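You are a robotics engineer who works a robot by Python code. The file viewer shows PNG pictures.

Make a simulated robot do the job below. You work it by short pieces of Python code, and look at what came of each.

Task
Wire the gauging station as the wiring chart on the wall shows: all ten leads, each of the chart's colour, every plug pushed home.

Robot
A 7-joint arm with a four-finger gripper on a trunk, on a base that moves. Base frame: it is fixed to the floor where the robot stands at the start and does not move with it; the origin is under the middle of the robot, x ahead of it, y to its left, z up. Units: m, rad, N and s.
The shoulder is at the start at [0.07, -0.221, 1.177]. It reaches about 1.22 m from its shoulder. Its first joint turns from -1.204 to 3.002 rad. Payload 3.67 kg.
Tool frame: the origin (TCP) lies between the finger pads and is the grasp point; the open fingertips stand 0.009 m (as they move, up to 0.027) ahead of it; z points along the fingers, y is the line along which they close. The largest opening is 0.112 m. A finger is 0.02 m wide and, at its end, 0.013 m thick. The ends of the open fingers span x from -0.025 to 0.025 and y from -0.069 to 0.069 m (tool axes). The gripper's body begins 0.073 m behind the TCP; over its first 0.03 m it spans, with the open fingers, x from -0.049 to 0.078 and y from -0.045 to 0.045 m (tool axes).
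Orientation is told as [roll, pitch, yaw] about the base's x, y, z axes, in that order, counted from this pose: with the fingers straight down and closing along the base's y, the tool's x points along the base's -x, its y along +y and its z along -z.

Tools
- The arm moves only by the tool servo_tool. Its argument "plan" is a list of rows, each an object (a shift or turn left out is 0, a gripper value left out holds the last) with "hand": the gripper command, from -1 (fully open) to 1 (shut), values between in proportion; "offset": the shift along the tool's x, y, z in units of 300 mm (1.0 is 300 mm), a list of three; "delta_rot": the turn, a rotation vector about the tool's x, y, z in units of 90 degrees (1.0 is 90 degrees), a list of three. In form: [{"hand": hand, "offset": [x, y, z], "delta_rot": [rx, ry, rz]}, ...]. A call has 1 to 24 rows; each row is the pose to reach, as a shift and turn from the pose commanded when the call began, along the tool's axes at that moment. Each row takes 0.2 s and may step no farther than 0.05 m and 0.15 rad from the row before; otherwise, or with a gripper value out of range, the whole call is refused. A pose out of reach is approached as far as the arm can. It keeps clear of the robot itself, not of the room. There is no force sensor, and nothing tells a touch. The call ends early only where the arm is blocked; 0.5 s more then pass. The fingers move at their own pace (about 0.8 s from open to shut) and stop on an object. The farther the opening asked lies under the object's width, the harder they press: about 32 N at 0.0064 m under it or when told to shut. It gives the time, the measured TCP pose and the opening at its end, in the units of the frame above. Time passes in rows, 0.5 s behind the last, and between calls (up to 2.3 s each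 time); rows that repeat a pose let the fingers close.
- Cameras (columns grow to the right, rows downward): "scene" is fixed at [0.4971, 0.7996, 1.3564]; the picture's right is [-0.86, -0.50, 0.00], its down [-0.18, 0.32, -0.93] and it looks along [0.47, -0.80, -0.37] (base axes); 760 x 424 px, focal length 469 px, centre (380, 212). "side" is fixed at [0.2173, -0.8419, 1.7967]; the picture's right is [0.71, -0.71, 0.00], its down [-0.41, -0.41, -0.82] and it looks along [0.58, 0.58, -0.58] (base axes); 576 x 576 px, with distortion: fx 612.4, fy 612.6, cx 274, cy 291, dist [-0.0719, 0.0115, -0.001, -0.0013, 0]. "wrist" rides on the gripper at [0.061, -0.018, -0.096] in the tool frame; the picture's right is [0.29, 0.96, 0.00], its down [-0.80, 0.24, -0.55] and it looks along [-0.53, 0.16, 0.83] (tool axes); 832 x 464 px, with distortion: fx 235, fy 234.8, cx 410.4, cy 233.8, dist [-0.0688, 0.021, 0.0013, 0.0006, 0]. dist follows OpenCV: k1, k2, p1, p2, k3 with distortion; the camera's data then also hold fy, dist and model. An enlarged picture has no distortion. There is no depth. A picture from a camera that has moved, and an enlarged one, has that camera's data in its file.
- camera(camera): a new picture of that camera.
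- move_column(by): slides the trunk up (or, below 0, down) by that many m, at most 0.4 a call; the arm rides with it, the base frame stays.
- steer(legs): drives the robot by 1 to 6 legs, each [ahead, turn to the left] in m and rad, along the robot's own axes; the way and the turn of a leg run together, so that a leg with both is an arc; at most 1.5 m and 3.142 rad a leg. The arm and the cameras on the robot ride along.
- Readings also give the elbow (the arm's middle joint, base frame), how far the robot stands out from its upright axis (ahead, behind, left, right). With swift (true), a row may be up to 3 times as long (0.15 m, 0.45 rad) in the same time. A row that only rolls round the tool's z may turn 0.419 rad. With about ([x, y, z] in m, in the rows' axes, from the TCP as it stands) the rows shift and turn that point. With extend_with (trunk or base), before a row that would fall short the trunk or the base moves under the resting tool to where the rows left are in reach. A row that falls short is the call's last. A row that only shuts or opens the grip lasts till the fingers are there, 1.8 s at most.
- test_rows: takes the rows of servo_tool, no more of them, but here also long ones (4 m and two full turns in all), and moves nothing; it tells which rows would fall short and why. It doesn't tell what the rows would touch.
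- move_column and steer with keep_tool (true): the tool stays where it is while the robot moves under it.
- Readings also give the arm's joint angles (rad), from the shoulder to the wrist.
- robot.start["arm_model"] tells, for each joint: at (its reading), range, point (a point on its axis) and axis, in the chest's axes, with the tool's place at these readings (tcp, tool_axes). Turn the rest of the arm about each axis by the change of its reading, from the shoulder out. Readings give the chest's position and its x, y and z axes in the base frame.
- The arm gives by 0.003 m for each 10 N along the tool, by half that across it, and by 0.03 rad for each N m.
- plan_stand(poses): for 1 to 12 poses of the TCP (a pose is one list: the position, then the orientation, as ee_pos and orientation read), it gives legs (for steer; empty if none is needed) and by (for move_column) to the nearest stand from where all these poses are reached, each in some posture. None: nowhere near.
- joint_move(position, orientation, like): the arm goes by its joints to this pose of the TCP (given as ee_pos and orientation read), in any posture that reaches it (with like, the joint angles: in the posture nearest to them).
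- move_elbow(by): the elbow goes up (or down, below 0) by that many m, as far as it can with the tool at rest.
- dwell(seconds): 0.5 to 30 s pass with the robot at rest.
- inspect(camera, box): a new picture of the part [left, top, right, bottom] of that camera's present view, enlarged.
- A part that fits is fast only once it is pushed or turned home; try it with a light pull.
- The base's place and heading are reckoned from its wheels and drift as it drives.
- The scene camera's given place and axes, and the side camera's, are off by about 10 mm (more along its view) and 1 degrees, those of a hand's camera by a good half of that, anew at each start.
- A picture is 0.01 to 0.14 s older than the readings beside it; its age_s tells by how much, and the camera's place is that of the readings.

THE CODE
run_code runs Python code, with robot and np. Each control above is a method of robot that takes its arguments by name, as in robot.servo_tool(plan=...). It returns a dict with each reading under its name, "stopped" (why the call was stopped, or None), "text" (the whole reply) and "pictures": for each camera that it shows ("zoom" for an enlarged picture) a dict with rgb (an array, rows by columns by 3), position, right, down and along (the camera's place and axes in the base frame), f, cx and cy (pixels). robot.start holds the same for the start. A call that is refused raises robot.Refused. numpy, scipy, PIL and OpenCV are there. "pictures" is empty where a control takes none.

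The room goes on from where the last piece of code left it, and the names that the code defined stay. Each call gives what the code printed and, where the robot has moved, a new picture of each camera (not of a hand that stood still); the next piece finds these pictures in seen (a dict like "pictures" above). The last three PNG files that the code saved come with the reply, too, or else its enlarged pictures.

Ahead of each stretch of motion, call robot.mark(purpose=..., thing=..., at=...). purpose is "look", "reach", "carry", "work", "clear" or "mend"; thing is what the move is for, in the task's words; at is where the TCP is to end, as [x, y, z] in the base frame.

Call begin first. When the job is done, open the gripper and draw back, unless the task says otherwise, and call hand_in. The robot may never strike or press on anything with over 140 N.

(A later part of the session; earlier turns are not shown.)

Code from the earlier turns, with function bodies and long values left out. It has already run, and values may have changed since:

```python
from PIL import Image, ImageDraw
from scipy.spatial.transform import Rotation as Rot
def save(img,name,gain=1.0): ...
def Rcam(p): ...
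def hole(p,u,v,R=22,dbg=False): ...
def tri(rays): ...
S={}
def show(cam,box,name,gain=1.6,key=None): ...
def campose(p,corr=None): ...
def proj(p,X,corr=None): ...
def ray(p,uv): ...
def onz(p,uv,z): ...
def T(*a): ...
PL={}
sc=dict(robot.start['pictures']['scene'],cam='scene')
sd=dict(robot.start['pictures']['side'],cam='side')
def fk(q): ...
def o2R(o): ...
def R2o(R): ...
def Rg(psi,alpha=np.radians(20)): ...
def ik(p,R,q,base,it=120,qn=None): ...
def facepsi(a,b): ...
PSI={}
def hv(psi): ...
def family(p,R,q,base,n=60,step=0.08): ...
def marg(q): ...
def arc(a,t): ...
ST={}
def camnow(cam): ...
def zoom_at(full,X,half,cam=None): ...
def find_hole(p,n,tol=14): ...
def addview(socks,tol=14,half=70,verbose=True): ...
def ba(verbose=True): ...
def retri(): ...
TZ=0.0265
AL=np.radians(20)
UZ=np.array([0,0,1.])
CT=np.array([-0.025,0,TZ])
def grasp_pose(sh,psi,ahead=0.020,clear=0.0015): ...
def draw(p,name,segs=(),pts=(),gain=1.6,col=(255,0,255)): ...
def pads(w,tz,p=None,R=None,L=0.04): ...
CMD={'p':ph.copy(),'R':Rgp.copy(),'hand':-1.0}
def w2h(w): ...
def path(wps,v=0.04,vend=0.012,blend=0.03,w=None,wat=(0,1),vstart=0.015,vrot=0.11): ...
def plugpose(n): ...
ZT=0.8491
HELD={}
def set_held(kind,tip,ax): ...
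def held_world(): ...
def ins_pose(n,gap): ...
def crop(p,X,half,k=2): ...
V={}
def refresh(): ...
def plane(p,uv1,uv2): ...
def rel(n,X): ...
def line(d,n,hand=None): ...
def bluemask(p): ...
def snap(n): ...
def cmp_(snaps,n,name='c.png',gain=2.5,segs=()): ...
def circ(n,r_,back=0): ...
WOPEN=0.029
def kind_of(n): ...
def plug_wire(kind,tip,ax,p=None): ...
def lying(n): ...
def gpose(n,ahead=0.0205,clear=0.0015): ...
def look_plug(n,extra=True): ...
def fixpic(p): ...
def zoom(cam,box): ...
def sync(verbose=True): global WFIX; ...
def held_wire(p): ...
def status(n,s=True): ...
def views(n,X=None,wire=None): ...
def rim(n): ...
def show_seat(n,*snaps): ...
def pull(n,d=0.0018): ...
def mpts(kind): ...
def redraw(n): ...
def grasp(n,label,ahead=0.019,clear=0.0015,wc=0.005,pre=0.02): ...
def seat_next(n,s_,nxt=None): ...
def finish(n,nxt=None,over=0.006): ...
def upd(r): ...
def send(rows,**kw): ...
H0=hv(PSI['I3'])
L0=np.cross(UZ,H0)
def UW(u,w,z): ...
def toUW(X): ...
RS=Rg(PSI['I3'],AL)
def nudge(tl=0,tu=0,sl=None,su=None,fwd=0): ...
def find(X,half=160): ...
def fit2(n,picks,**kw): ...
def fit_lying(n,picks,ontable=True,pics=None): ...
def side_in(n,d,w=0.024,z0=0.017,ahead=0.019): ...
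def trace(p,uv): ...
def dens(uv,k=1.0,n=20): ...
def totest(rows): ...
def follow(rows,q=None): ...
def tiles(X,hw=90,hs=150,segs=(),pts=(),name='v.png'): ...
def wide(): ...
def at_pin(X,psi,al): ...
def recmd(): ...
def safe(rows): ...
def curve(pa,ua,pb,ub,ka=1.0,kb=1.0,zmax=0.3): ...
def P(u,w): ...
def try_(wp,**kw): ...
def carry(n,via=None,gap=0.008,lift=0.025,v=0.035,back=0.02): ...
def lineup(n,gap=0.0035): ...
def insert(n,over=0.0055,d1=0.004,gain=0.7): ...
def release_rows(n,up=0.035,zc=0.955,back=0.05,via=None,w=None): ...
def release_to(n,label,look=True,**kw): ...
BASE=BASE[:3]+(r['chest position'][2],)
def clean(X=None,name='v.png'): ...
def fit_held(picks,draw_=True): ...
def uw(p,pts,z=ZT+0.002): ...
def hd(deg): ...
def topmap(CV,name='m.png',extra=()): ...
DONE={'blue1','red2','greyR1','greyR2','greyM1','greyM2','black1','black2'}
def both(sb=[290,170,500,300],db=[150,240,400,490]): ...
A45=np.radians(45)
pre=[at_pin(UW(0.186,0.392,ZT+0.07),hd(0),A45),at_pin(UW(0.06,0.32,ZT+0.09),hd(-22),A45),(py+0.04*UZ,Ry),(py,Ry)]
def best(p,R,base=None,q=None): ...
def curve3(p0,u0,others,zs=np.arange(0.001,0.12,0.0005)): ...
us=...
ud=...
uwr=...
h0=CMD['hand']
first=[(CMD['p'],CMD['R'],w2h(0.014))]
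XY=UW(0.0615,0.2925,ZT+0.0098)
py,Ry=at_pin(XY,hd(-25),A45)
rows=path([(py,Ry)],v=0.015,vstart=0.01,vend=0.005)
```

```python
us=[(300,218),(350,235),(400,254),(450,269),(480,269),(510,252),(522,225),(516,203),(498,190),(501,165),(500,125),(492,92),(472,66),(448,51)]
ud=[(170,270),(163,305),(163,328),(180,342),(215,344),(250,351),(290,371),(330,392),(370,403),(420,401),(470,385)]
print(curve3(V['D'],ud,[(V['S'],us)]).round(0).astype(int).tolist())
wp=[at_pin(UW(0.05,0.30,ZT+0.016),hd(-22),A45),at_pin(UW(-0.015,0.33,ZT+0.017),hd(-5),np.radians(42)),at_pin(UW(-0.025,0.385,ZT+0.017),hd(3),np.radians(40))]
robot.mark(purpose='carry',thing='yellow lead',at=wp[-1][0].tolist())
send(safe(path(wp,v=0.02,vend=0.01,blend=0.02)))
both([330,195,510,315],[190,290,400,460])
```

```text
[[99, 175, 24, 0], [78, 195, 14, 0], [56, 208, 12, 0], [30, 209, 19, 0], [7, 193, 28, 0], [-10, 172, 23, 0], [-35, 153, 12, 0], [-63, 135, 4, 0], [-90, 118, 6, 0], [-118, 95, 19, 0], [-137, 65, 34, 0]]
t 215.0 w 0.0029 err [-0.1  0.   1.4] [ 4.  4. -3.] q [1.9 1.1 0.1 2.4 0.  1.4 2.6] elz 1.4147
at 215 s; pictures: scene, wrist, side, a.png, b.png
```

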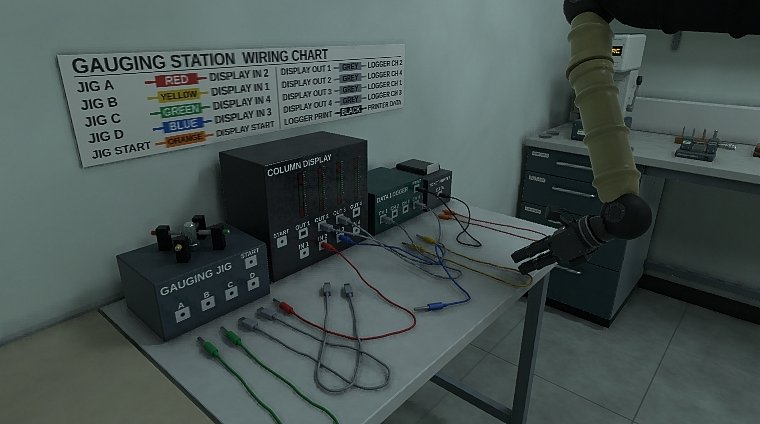

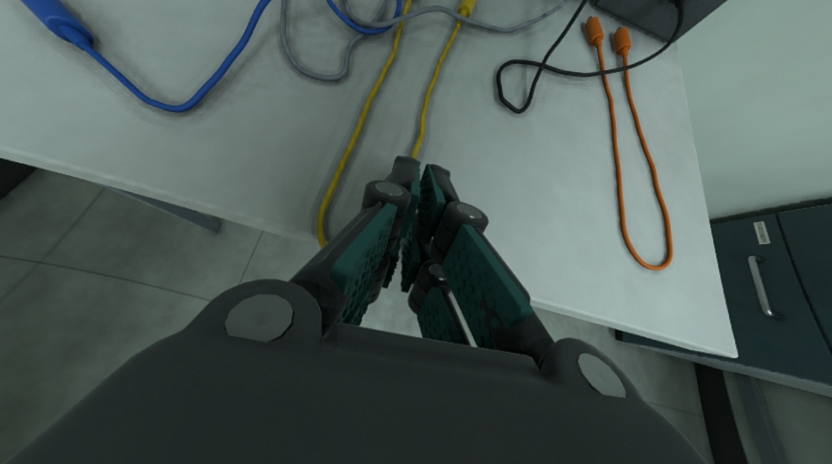

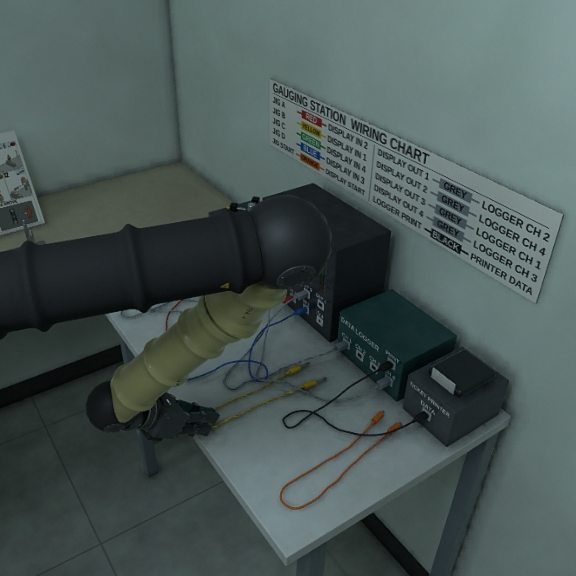

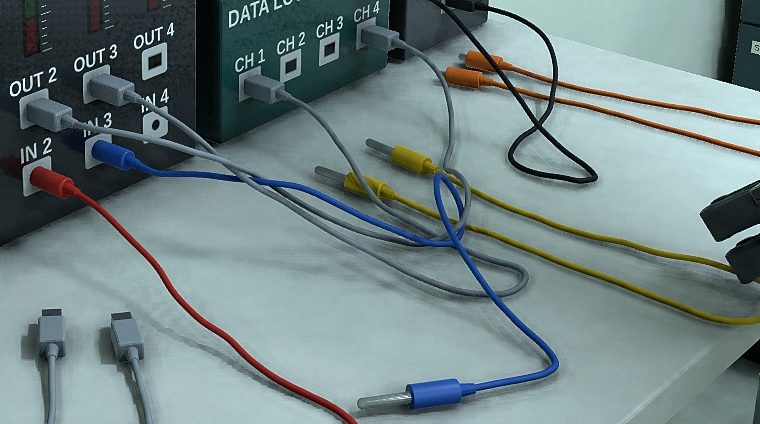

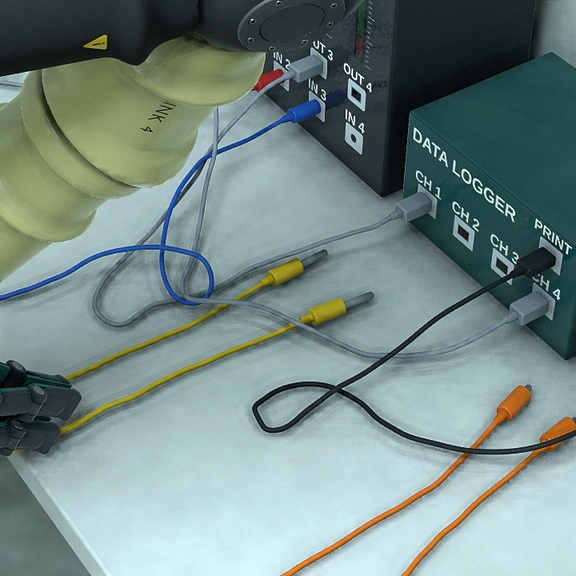

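```python
wp=[at_pin(UW(-0.027,0.44,ZT+0.017),hd(8),np.radians(35))]
end=at_pin(UW(-0.03,0.505,ZT+0.017),hd(15),np.radians(30))
try_(wp+[end])
send(safe(path(wp,v=0.015,vend=0.01,blend=0.02)))
both([330,195,510,315],[190,290,400,460])
```

```text
7 (array([ 1.45,  0.96,  0.21,  2.45, -0.36,  1.89,  2.68]), array([0.07, 0.  , 1.31]), np.float64(0.0)) every row is in reach
t 216.5 w 0.0029 err [-0.1 -0.8  1.1] [-3.  4. -0.] q [ 1.7  1.1  0.2  2.4 -0.2  1.6  2.6] elz 1.3706
at 216 s; pictures: scene, wrist, side, a.png, b.png
```

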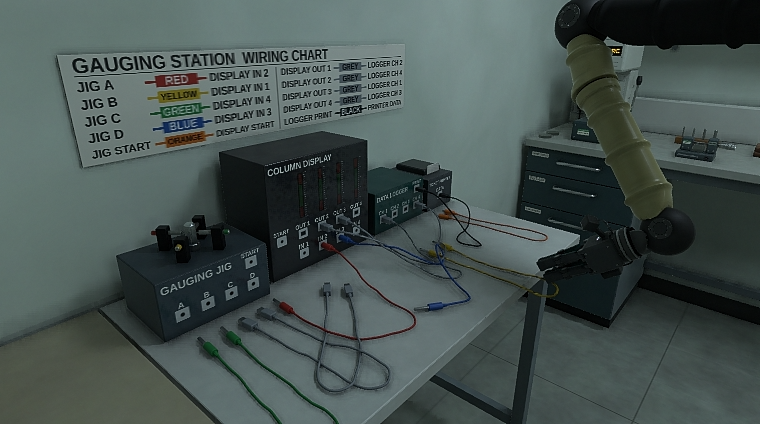

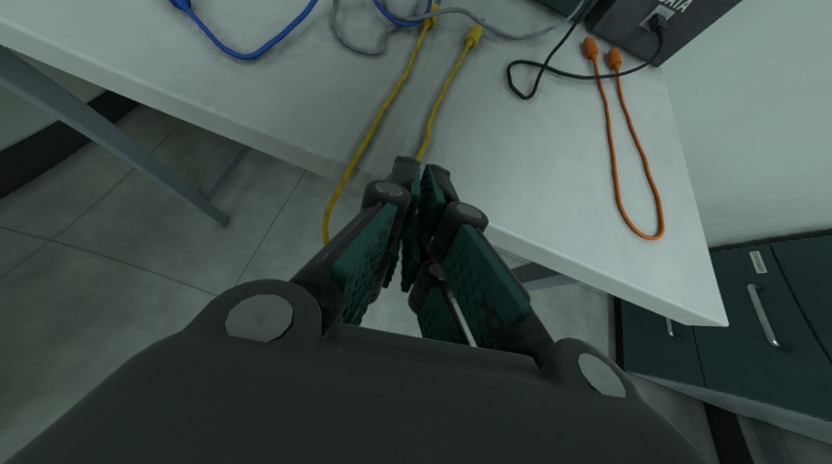

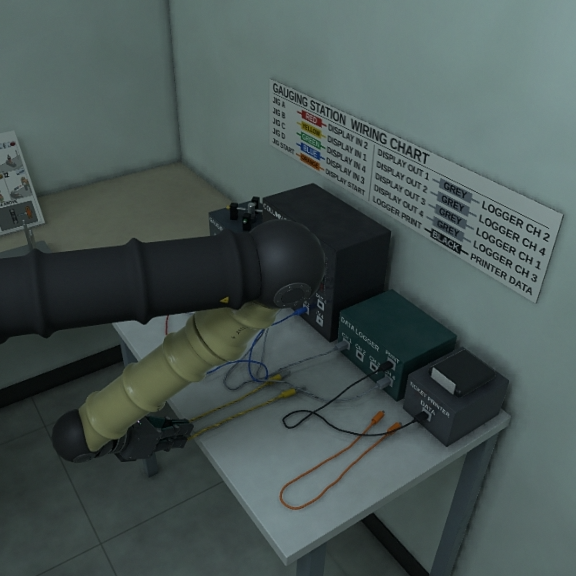

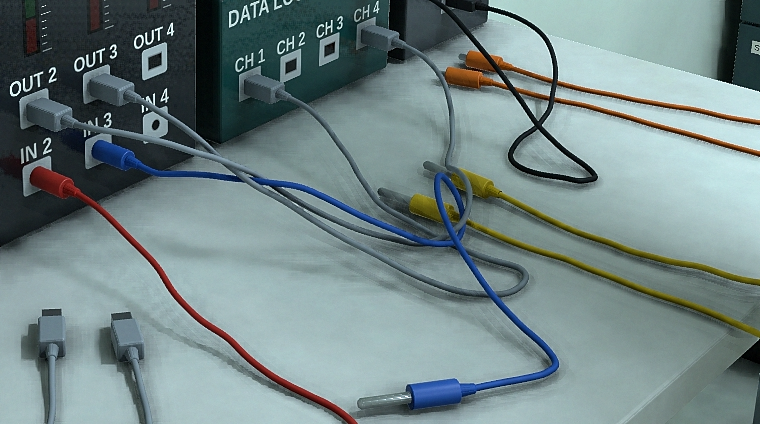

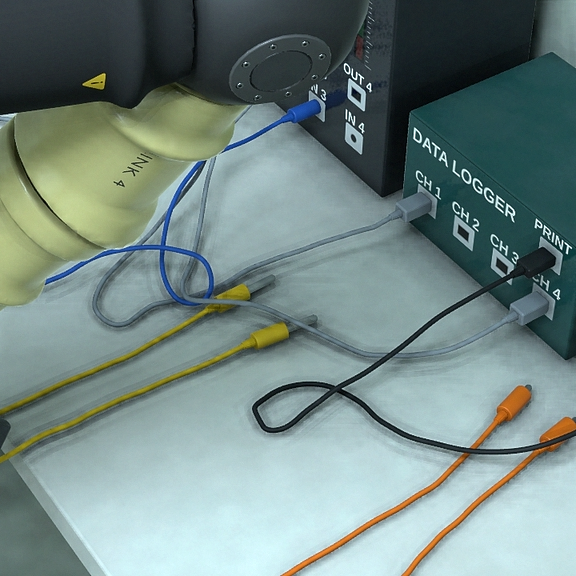

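```python
end=at_pin(UW(-0.035,0.525,ZT+0.012),hd(22),np.radians(27))
rows=try_([end],v=0.02,vend=0.008)
robot.mark(purpose='carry',thing='yellow lead',at=end[0].tolist())
send(safe(rows))
X=UW(0.0,0.25,ZT+0.007); tiles(X,hw=120,hs=200)
```

```text
6 (array([ 1.37,  0.97,  0.19,  2.43, -0.55,  1.92,  2.61]), array([0.08, 0.  , 1.29]), np.float64(0.0)) every row is in reach
t 218.1 w 0.0031 err [1.1 0.6 0.7] [ 2. -1. -3.] q [ 1.3  1.1  0.3  2.4 -0.6  1.8  2.4] elz 1.2824
  pnp [] [0. 0. 0. 0. 0. 0.] res None true-cmd [ 0.6 -0.6 -0.7]
at 218 s; pictures: scene, wrist, side, v.png
```

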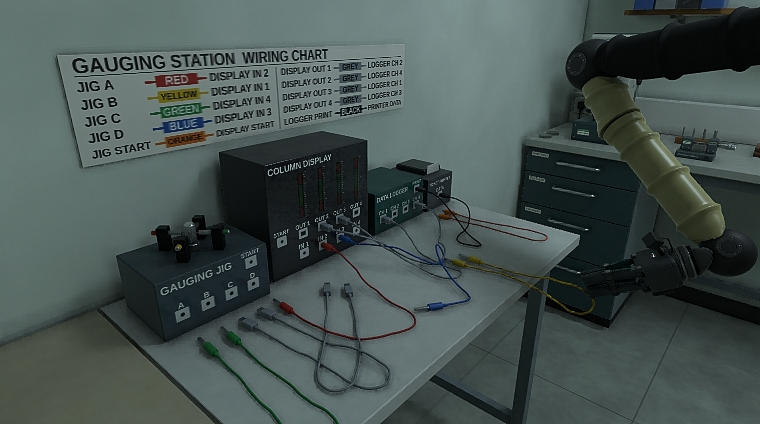

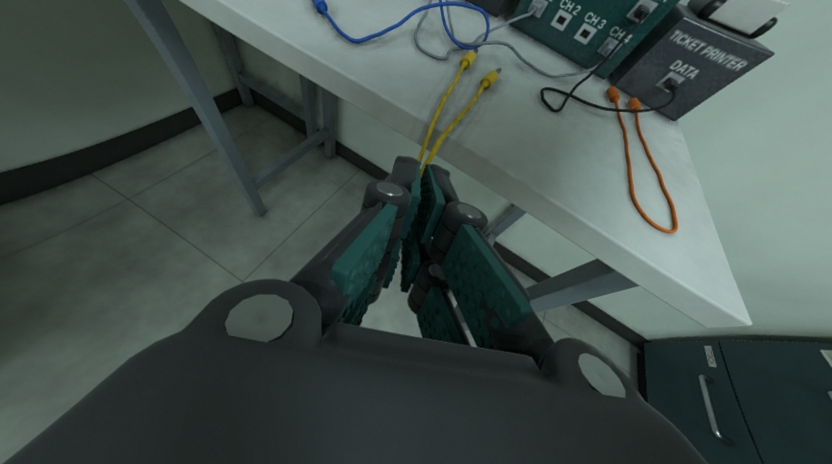

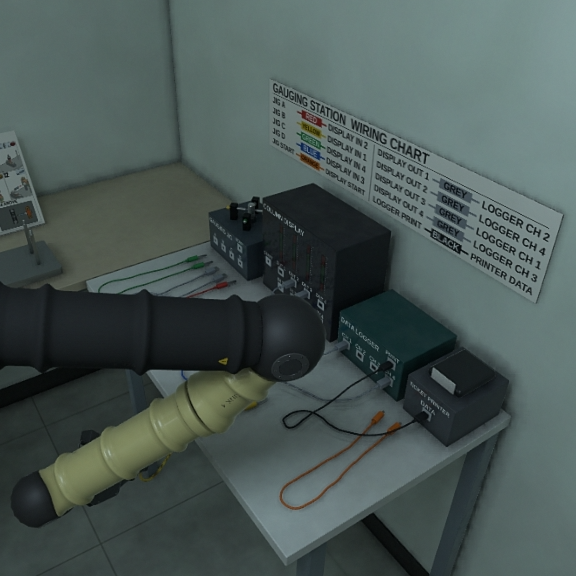

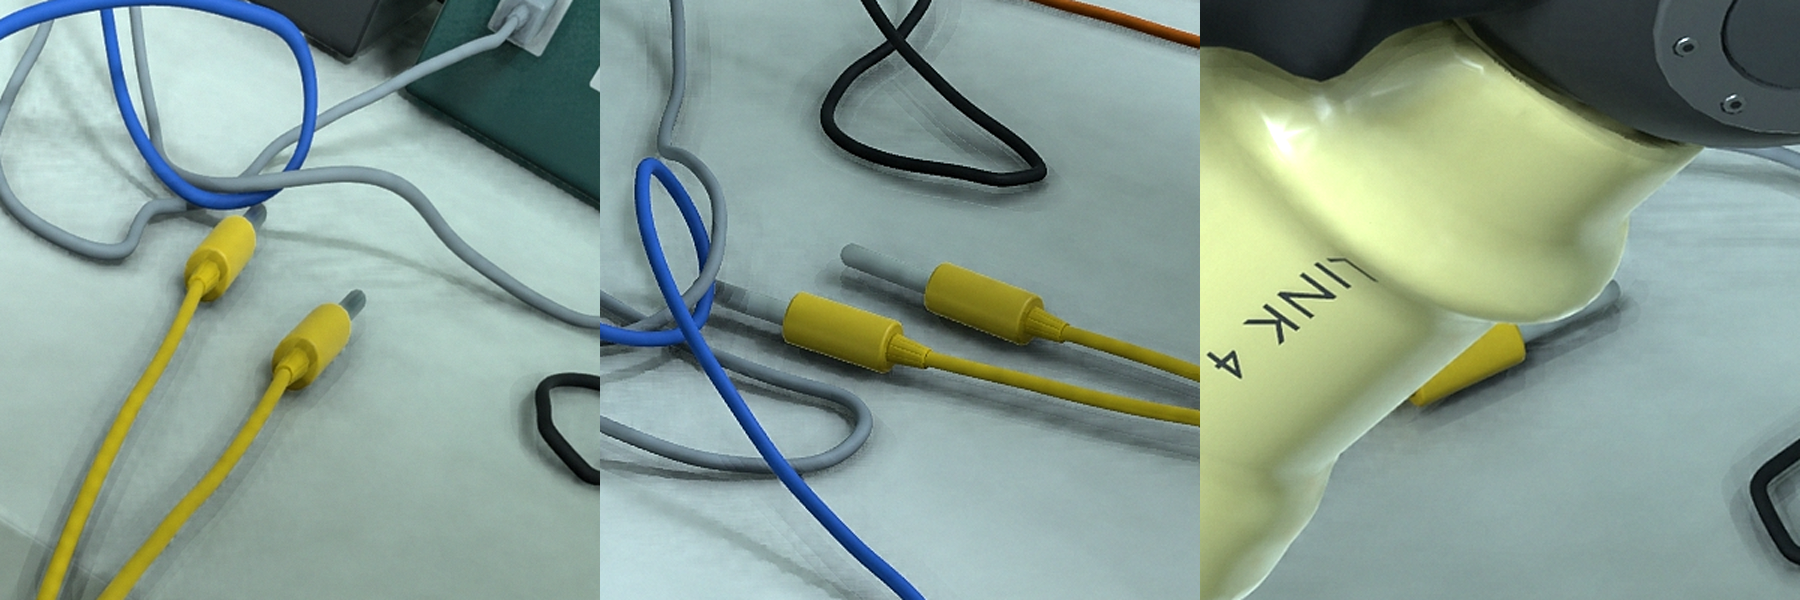

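```python
fit_lying('yellow1',[('s','t',712,290),('s','r',890,347),('s','e',926,358),('w','e',196,287),('w','r',207,274),('w','t',258,214)])
fit_lying('yellow2',[('s','t',844,254),('s','r',1030,318),('s','e',1065,332),('w','e',285,377),('w','r',296,364),('w','t',358,298),('d','t',1615,291)])
for n in ['yellow1','yellow2']:
    t,ax=lying(n); print(n,toUW(t),toUW(PL[n][1]),np.degrees(np.arctan2(ax@L0,ax@H0)), best(*gpose(n)))
for n in ['I1','O1','JC','JA','JB']:
    R=Rg(PSI[n]); p=S[n]+0.005*hv(PSI[n])-R@np.array([-0.005,0,0.065])
    print(n,[best(p,R,BASE[:3]+(BASE[3]+dz,))[0] for dz in (0,-0.1,-0.2)])
for n in ['green1','greyL1','greyX1','greyX2']:
    print(n,[best(*gpose(n),BASE[:3]+(BASE[3]+dz,)) for dz in (0,-0.1,-0.2)])
```

```text
yellow1 tip [ 0.8773 -0.1326  0.8552] uw [0.0295 0.2069] yaw,pitch [-6.9 -0.7] max res 5.7 zc 0.0066
yellow2 tip [ 0.8524 -0.1704  0.8556] uw [-0.0122  0.2245] yaw,pitch [-11.2   0.2] max res 4.4 zc 0.0064
yellow1 [0.0295 0.2069 0.8552] [0.0252 0.2743 0.8559] 3.6163424167193097 (np.float64(0.44), array([ 1.43,  1.17,  0.67,  2.07, -0.22,  1.56,  2.45]))
yellow2 [-0.0122  0.2245  0.8556] [-0.0114  0.292   0.8555] -0.706811086964476 (np.float64(0.4), array([ 0.19,  1.3 ,  2.08,  2.11, -0.4 ,  1.51,  2.1 ]))
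I1 [np.float64(0.74), np.float64(0.74), np.float64(0.75)]
O1 [np.float64(0.74), np.float64(0.74), np.float64(0.77)]
JC [np.float64(0.77), np.float64(0.75), np.float64(0.77)]
JA [np.float64(0.67), np.float64(0.72), np.float64(0.72)]
JB [np.float64(0.76), np.float64(0.74), np.float64(0.75)]
green1 [(np.float64(0.65), array([1.1 , 0.25, 1.57, 0.79, 0.02, 1.31, 1.9 ])), (np.float64(0.66), array([1.47, 0.27, 0.98, 1.01, 0.55, 1.35, 2.11])), (np.float64(0.66), array([1.68, 0.27, 0.82, 1.15, 0.73, 1.35, 2.12]))]
greyL1 [(np.float64(0.78), array([1.35, 0.45, 1.  , 1.17, 0.25, 1.23, 2.2 ])), (np.float64(0.75), array([1.58, 0.46, 0.83, 1.34, 0.41, 1.25, 2.22])), (np.float64(0.76), array([1.81, 0.44, 0.68, 1.45, 0.57, 1.23, 2.24]))]
greyX1 [(np.float64(0.47), array([1.51, 0.27, 0.53, 1.05, 1.2 , 1.54, 2.53])), (np.float64(0.45), array([1.72, 0.24, 0.38, 1.22, 1.34, 1.51, 2.55])), (np.float64(0.49), array([1.91, 0.21, 0.3 , 1.35, 1.43, 1.49, 2.51]))]
greyX2 [(np.float64(0.38), array([1.54, 0.37, 0.59, 1.29, 1.02, 1.59, 2.62])), (np.float64(0.39), array([1.74, 0.38, 0.52, 1.45, 1.1 , 1.61, 2.62])), (np.float64(0.42), array([1.93, 0.36, 0.44, 1.56, 1.2 , 1.59, 2.58]))]
at 218 s; pictures: none, as the robot has not moved
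```

```python
pg,Rq=gpose('yellow1')
h0=CMD['hand']; first=[(CMD['p'],CMD['R'],w2h(WOPEN))]; CMD['hand']=w2h(WOPEN)
p1=CMD['p']+0.04*UZ+0.02*H0
rows=path([(p1,CMD['R']),(pg+0.045*UZ-0.03*H0,Rq),(pg+0.03*UZ,Rq)],v=0.04,vend=0.01,blend=0.025); CMD['hand']=h0; safe(rows)
robot.mark(purpose='clear',thing='yellow lead',at=p1.tolist()); send(first+rows[:2])
robot.mark(purpose='reach',thing='yellow lead',at=pg.tolist()); send(rows[2:])
look_plug('yellow1')
```

```text
t 219.4 w 0.0289 err [1.7 0.2 0. ] [-0.  3. -6.] q [ 1.5  1.2  0.3  2.5 -0.6  1.7  2.4] elz 1.32
t 221.8 w 0.0289 err [ 0.1 -1.2 -0.4] [ 0. -1. -1.] q [ 1.6  1.2  0.5  2.1 -0.2  1.6  2.4] elz 1.3478
  pnp ['I4', 'C2', 'C3'] [ 0.1  1.1  0.6 -0.1 -0.2  0.3] res 0.2 true-cmd [-0.4  0.1  0.2]
at 222 s; pictures: scene, wrist, side, v.png
```

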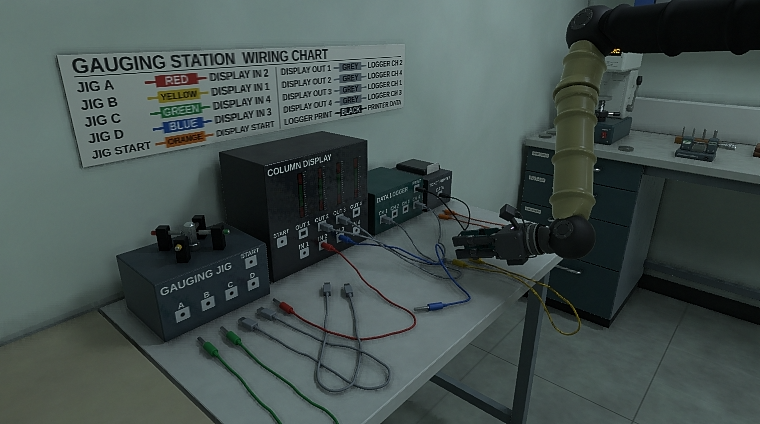

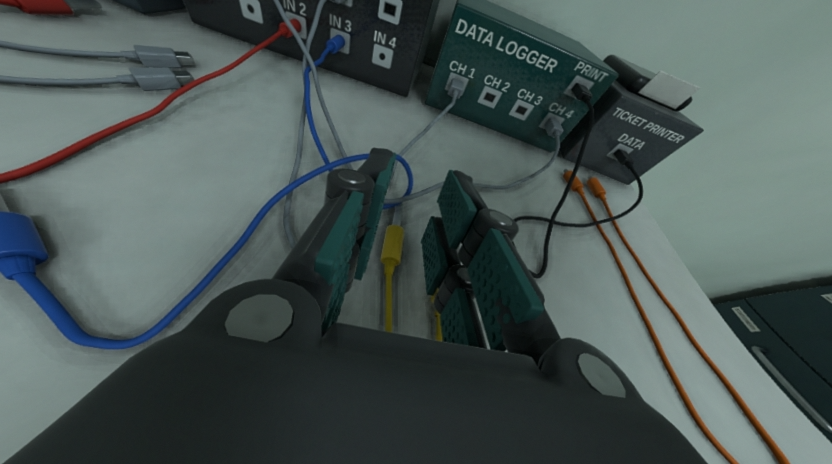

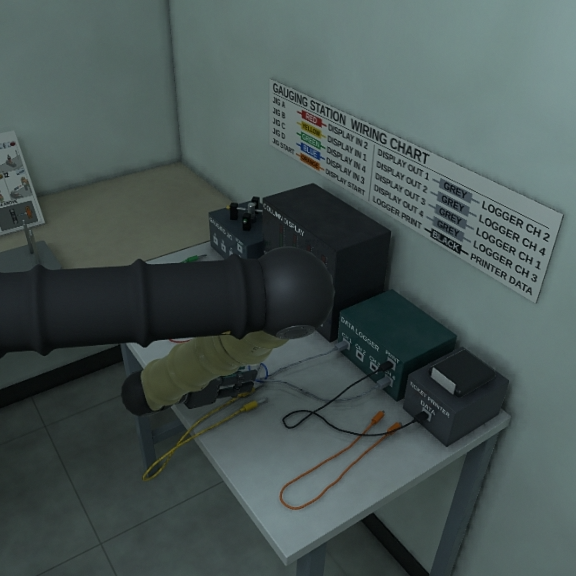

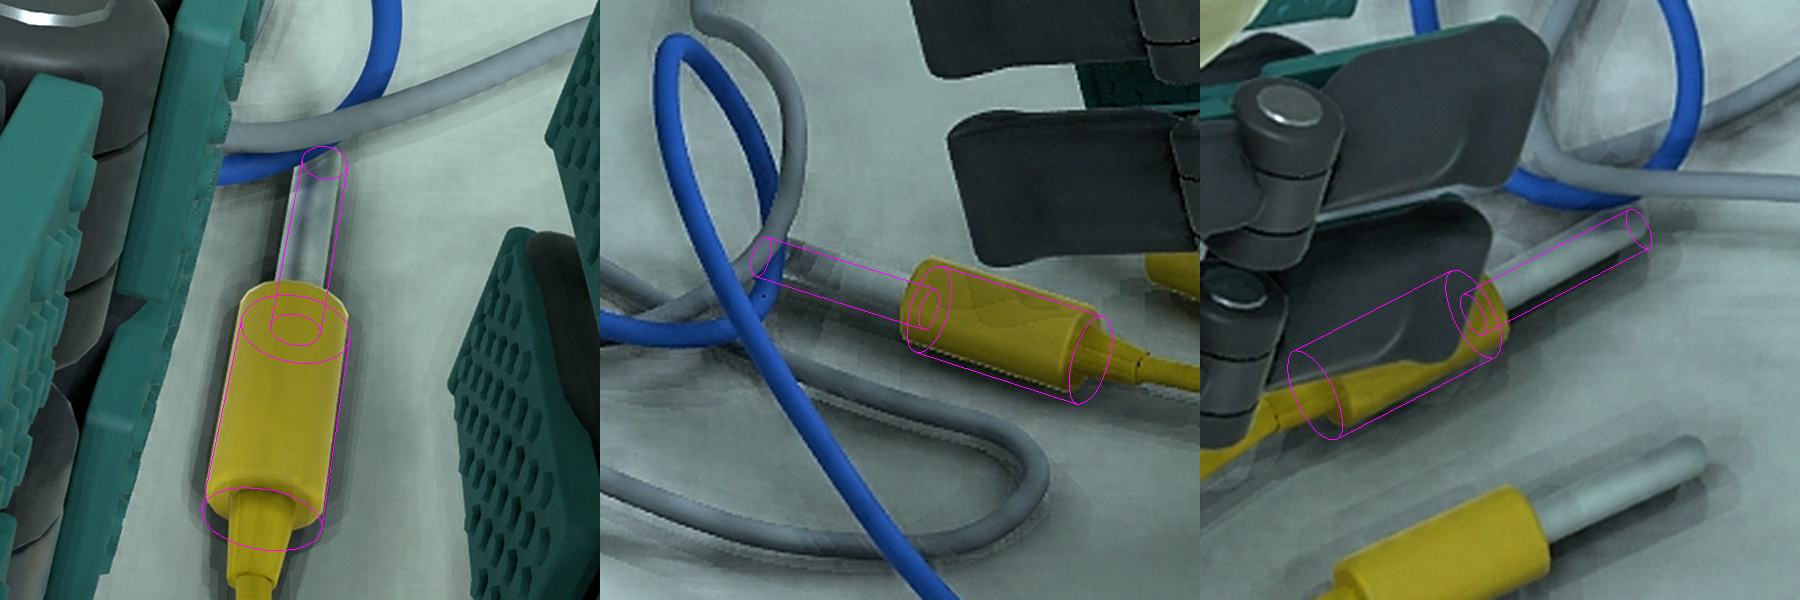

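```python
t,ax=lying('yellow1'); d=0.0013*ax+0.0005*UZ; PL['yellow1']=(t+d,PL['yellow1'][1]+d)
grasp('yellow1','yellow lead',ahead=0.0195)
def carry2(n,wp,gap=0.008,v=0.035,back=0.03):
    pi_,Ri=ins_pose(n,gap)
    robot.mark(purpose='carry',thing=HELD['label'],at=pi_.tolist())
    send(safe(path(wp+[(pi_-back*hv(PSI[n]),Ri),(pi_,Ri)],v=v,vend=0.005,blend=0.02))); views(n,wire=held_wire); status(n,False)
p=CMD['p']; R=CMD['R']
carry2('I1',[(p-0.018*H0+0.012*UZ,R),(p-0.025*H0+0.085*UZ,R),(UW(0.17,0.27,0.975),RS),(UW(0.27,0.17,0.945),RS)])
DONE.add('yellow1')
```

```text
t 223.3 w 0.0139 err [0.6 0.9 0.7] [ 6. -8. -3.] q [ 1.5  1.1  0.5  2.1 -0.2  1.6  2.5] elz 1.3364
  pnp ['I4', 'C2', 'C3'] [ 0.1  1.6  2.2  0.2 -0.4  0.3] res 0.4 true-cmd [0.  1.2 2.6]
  held {'kind': 'jack', 'tip': array([-0.0063,  0.    ,  0.0719]), 'ax': array([0.3239, 0.    , 0.9461]), 'label': 'yellow lead'}
t 227.8 w 0.0051 err [ 0.8 -0.6  0.3] [ 0.  2. -4.] q [1.5 0.8 0.8 1.5 0.2 1.3 2.3] elz 1.3368
  pnp ['O1', 'DS', 'JS', 'JD', 'JC'] [-0.8  0.9  0.9  0.3  0.2  3. ] res 1.8 true-cmd [-1.4 -1.   0.8]
  tip in,left,up mm [-9.1 -1.2  1. ] axis left,up deg [0.  0.1] lag [-1.2 -1.2  0.8]
at 228 s; pictures: scene, wrist, side, v.png
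```

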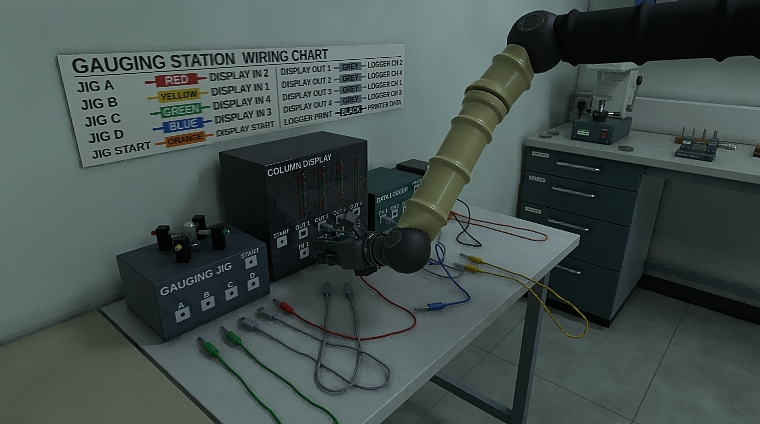

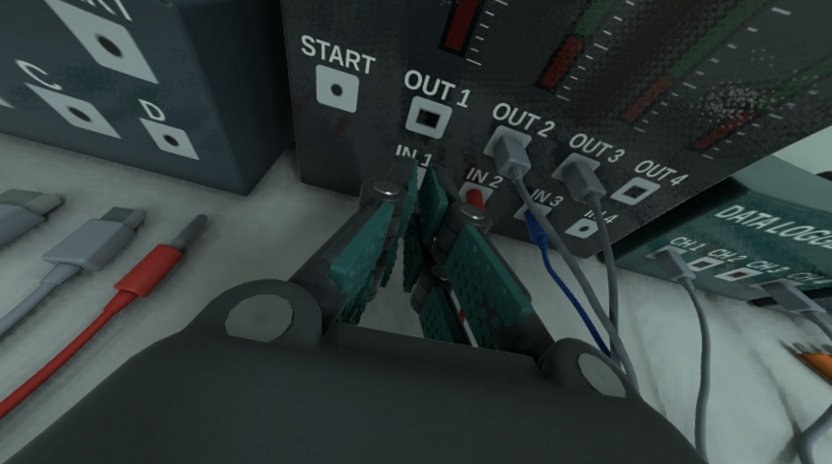

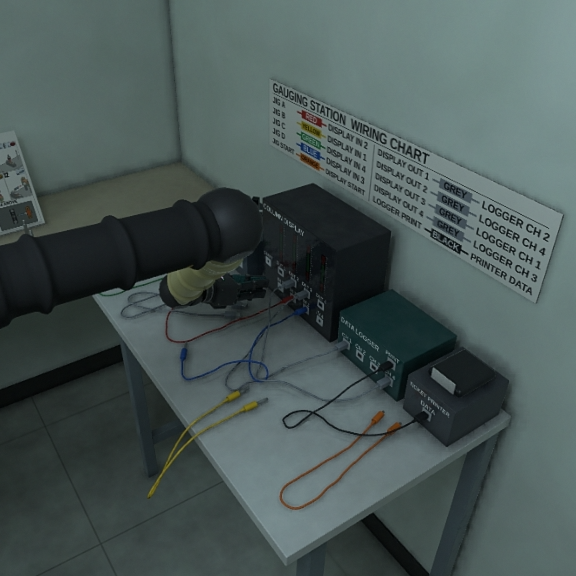

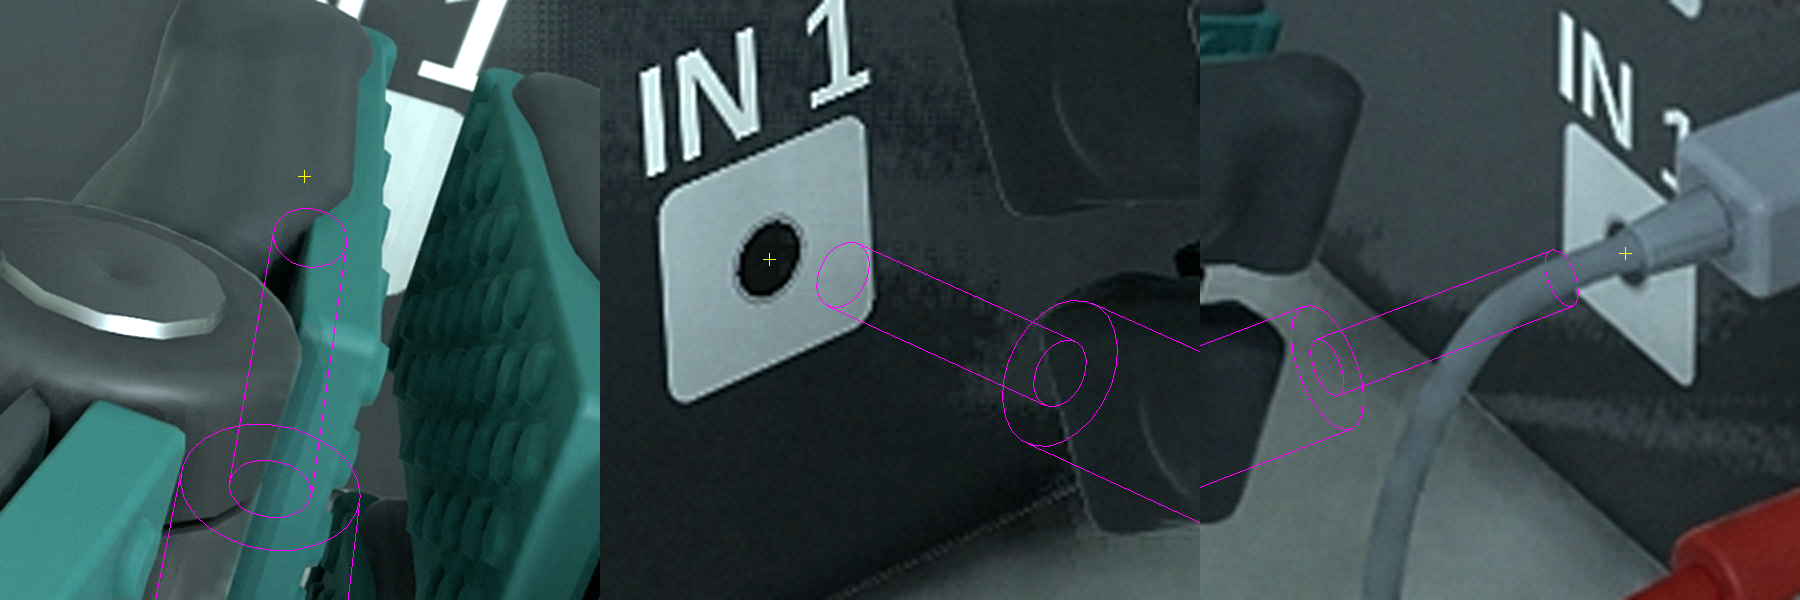

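```python
DONE.discard('yellow1')
X=UW(0.005,0.255,ZT+0.007)
V['s']=crop(zoom_at(sc,X,64),X,150,2); V['d']=crop(zoom_at(sd,X,48),X,200,1.5)
out=Image.new('RGB',(1200,600))
for i,k in enumerate('sd'): out.paste(draw(V[k],None,segs=plug_wire('jack',*lying('yellow1'),V[k])+plug_wire('jack',*lying('yellow2'),V[k]),gain=2),(600*i,0))
out.save('c.png')
both([380,220,600,350],[120,320,320,520]); print(CT,AL)
```

```text
[-0.025   0.      0.0265] 0.3490658503988659
at 228 s; pictures: c.png, a.png, b.png
```

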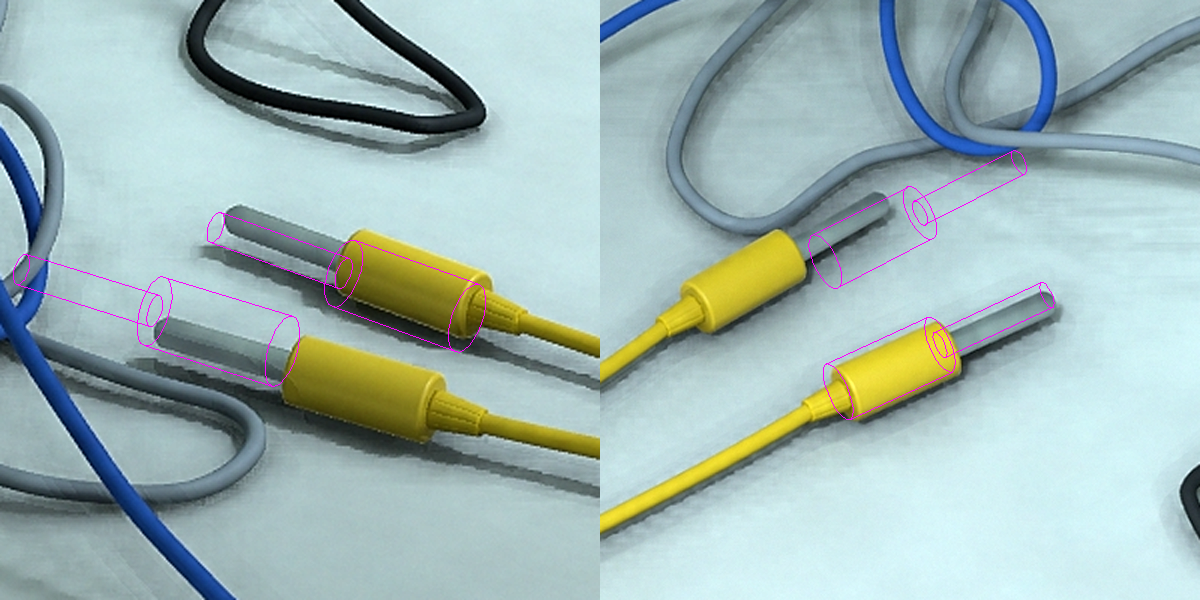

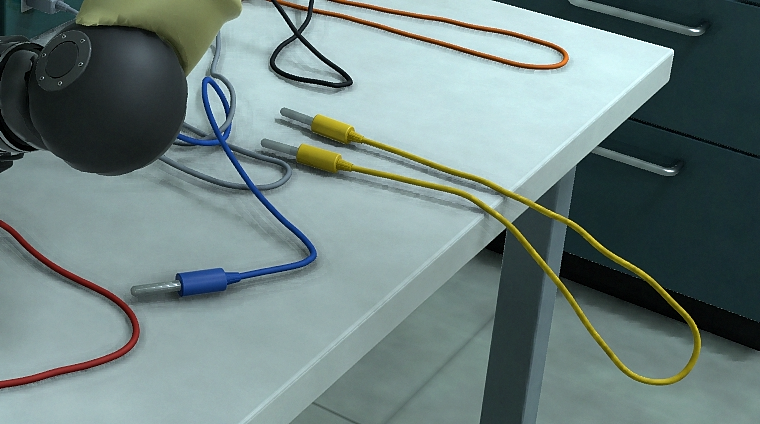

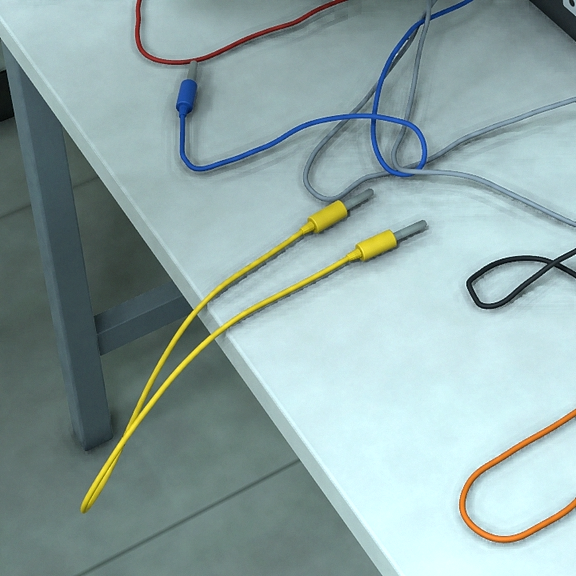

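```python
old=gpose('yellow1',0.0195)
fit_lying('yellow1',[('s','t',160,333),('s','r',433,411),('s','e',483,423),('d','t',885,201),('d','e',664,327),('d','r',699,311)],ontable=False)
fit_lying('yellow2',[('s','t',229,219),('s','r',473,306),('s','e',522,321),('d','t',1059,304),('d','e',810,411),('d','r',846,394)],ontable=False)
g=curve3(V['d'],[(280,152),(240,170),(200,205),(160,224),(110,212),(78,180),(80,130)],[(V['s'],[(40,350),(100,368),(180,390),(230,405),(255,435),(240,468),(190,488),(120,493),(0,470)])])
print(g.round(0).astype(int).tolist())
for nm,(pg,Rq) in (('old',old),('new',gpose('yellow1',0.0195))):
    print(nm,[ (toUW(pg+Rq@np.array([-0.025,y,TZ]))[:2]*1000).round(0).tolist() for y in(-0.0275,-0.0145,0.0145,0.0275)])
```

```text
yellow1 tip [ 0.8454 -0.1208  0.8564] uw [0.0353 0.2404] yaw,pitch [-3.5 -0.7] max res 1.2 zc 0.0078
yellow2 tip [ 0.8518 -0.1748  0.8564] uw [-0.0166  0.2243] yaw,pitch [-12.4  -0.7] max res 1.8 zc 0.0078
[[52, 232, 6, 0], [52, 244, 6, 0], [48, 258, 5, 0], [49, 269, 4, 0], [60, 276, 3, 0], [66, 281, 12, 0], [88, 269, 4, 0]]
old [[54.0, 257.0], [41.0, 256.0], [12.0, 254.0], [-1.0, 253.0]]
new [[57.0, 293.0], [44.0, 291.0], [15.0, 288.0], [2.0, 286.0]]
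at 228 s; pictures: none, as the robot has not moved
```

```python
def foot(n,ahead=0.0195,w=None):
    w=WOPEN if w is None else w; pg,Rq=gpose(n,ahead); h=Rq[:,2]*[1,1,0]; h/=np.linalg.norm(h); out=[]
    for sg in(-1,1):
        c=[pg+Rq@np.array([-0.025,sg*y,TZ]) for y in(w/2,w/2+0.014)]
        q=[c[0]+0.002*h,c[1]+0.002*h,c[1]-0.014*h,c[0]-0.014*h,c[0]+0.002*h]; out.append([np.r_[a[:2],ZT+0.003] for a in q])
    return out
def look_plug(n,w=None):
    f=sync(); t,ax=lying(n); X=t-0.035*ax
    V['w']=crop(zoom_at(f,X,100),X,225,600/450); V['s']=crop(zoom_at(sc,X,64),X,120,2.5); V['d']=crop(zoom_at(sd,X,48),X,150,2)
    out=Image.new('RGB',(1800,600))
    for i,k in enumerate('wsd'): out.paste(draw(V[k],None,segs=plug_wire(kind_of(n),t,ax,V[k])+foot(n,w=w),gain=2),(600*i,0))
    out.save('v.png')
_grasp0=grasp
def grasp(n,label,**kw):
    _grasp0(n,label,**kw)
    dz=(ST['p']-CMD['p'])[2]; er=np.linalg.norm(Rot.from_matrix(ST['R']@CMD['R'].T).as_rotvec())
    if dz>0.0019 or er>0.008: clean(); raise RuntimeError('grip may sit too high: %.1f mm %.0f mrad'%(dz*1000,er*1000))
pg,Rq=gpose('yellow1',0.0195)
robot.mark(purpose='mend',thing='yellow lead',at=pg.tolist())
send(safe(path([(UW(0.25,0.19,0.955),RS),(UW(0.14,0.29,0.975),Rq),(pg+0.07*UZ-0.015*H0,Rq),(pg+0.028*UZ,Rq)],v=0.045,vend=0.01,blend=0.025,w=0.027)))
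look_plug('yellow1',w=0.027)
```

```text
t 231.1 w 0.0273 err [0.7 0.1 0.2] [ 1.  2. -2.] q [ 1.6  1.2  0.5  2.2 -0.2  1.6  2.4] elz 1.3436
  pnp ['I4', 'C2', 'C3'] [ 0.6  0.4  0.1  0.7 -0.2  0. ] res 0.8 true-cmd [-0.1 -0.7  0.6]
at 231 s; pictures: scene, wrist, side, v.png
```

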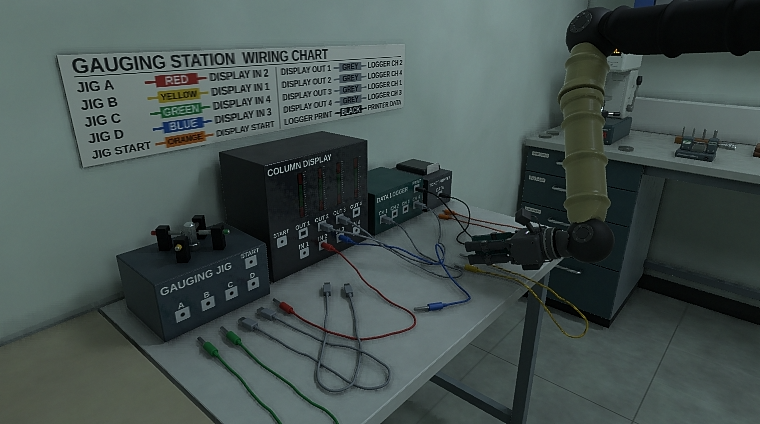

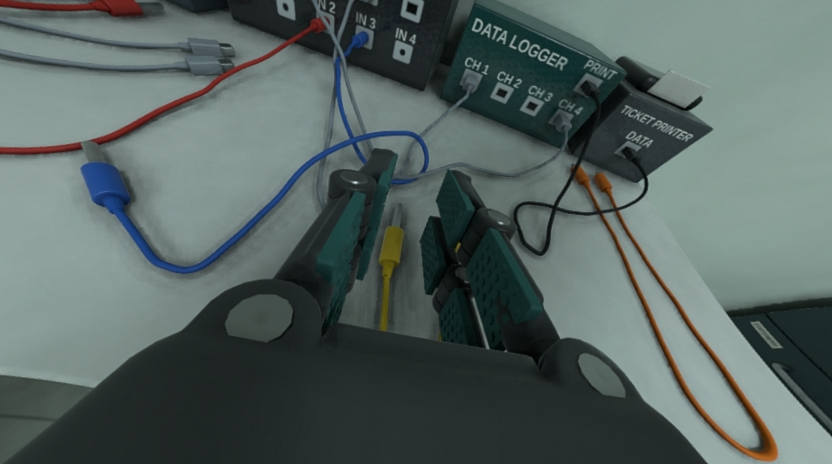

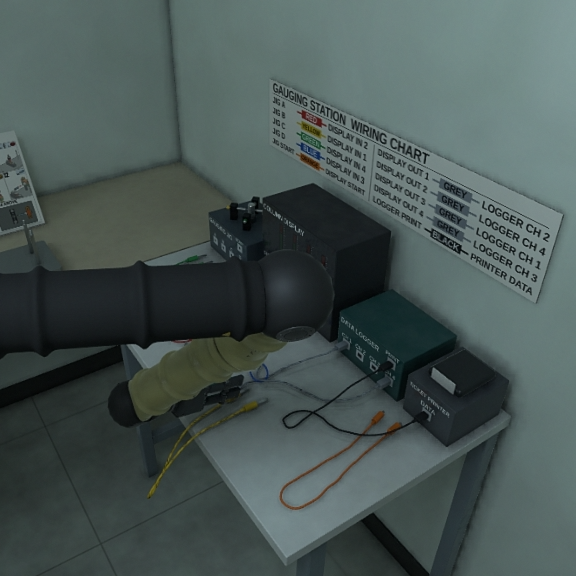

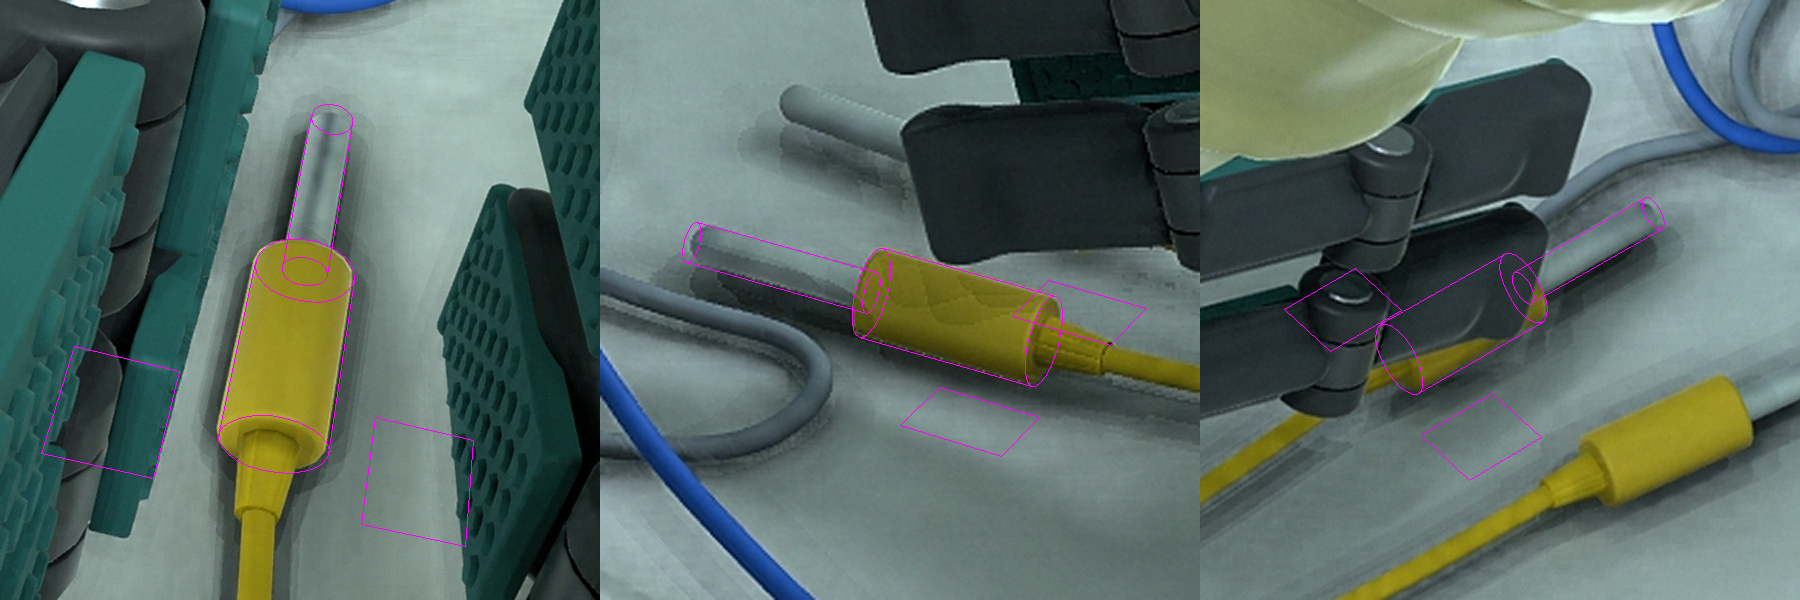

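```python
grasp('yellow1','yellow lead',ahead=0.019,clear=0.0012)
clean()
```

```text
t 232.7 w 0.0138 err [1.9 0.1 0.6] [ 1.  3. -3.] q [ 1.5  1.1  0.5  2.1 -0.2  1.6  2.5] elz 1.3304
  pnp ['I4', 'C2', 'C3'] [-0.5  0.6  1.5 -0.2 -0.2  0.2] res 0.5 true-cmd [0.4 0.4 0.8]
  held {'kind': 'jack', 'tip': array([-0.0029,  0.    ,  0.0702]), 'ax': array([0.3316, 0.    , 0.9434]), 'label': 'yellow lead'}
  pnp ['I4', 'C2', 'C3'] [-0.5  0.6  1.5 -0.2 -0.2  0.2] res 0.5 true-cmd [0.4 0.4 0.8]
at 233 s; pictures: scene, wrist, side, v.png
```

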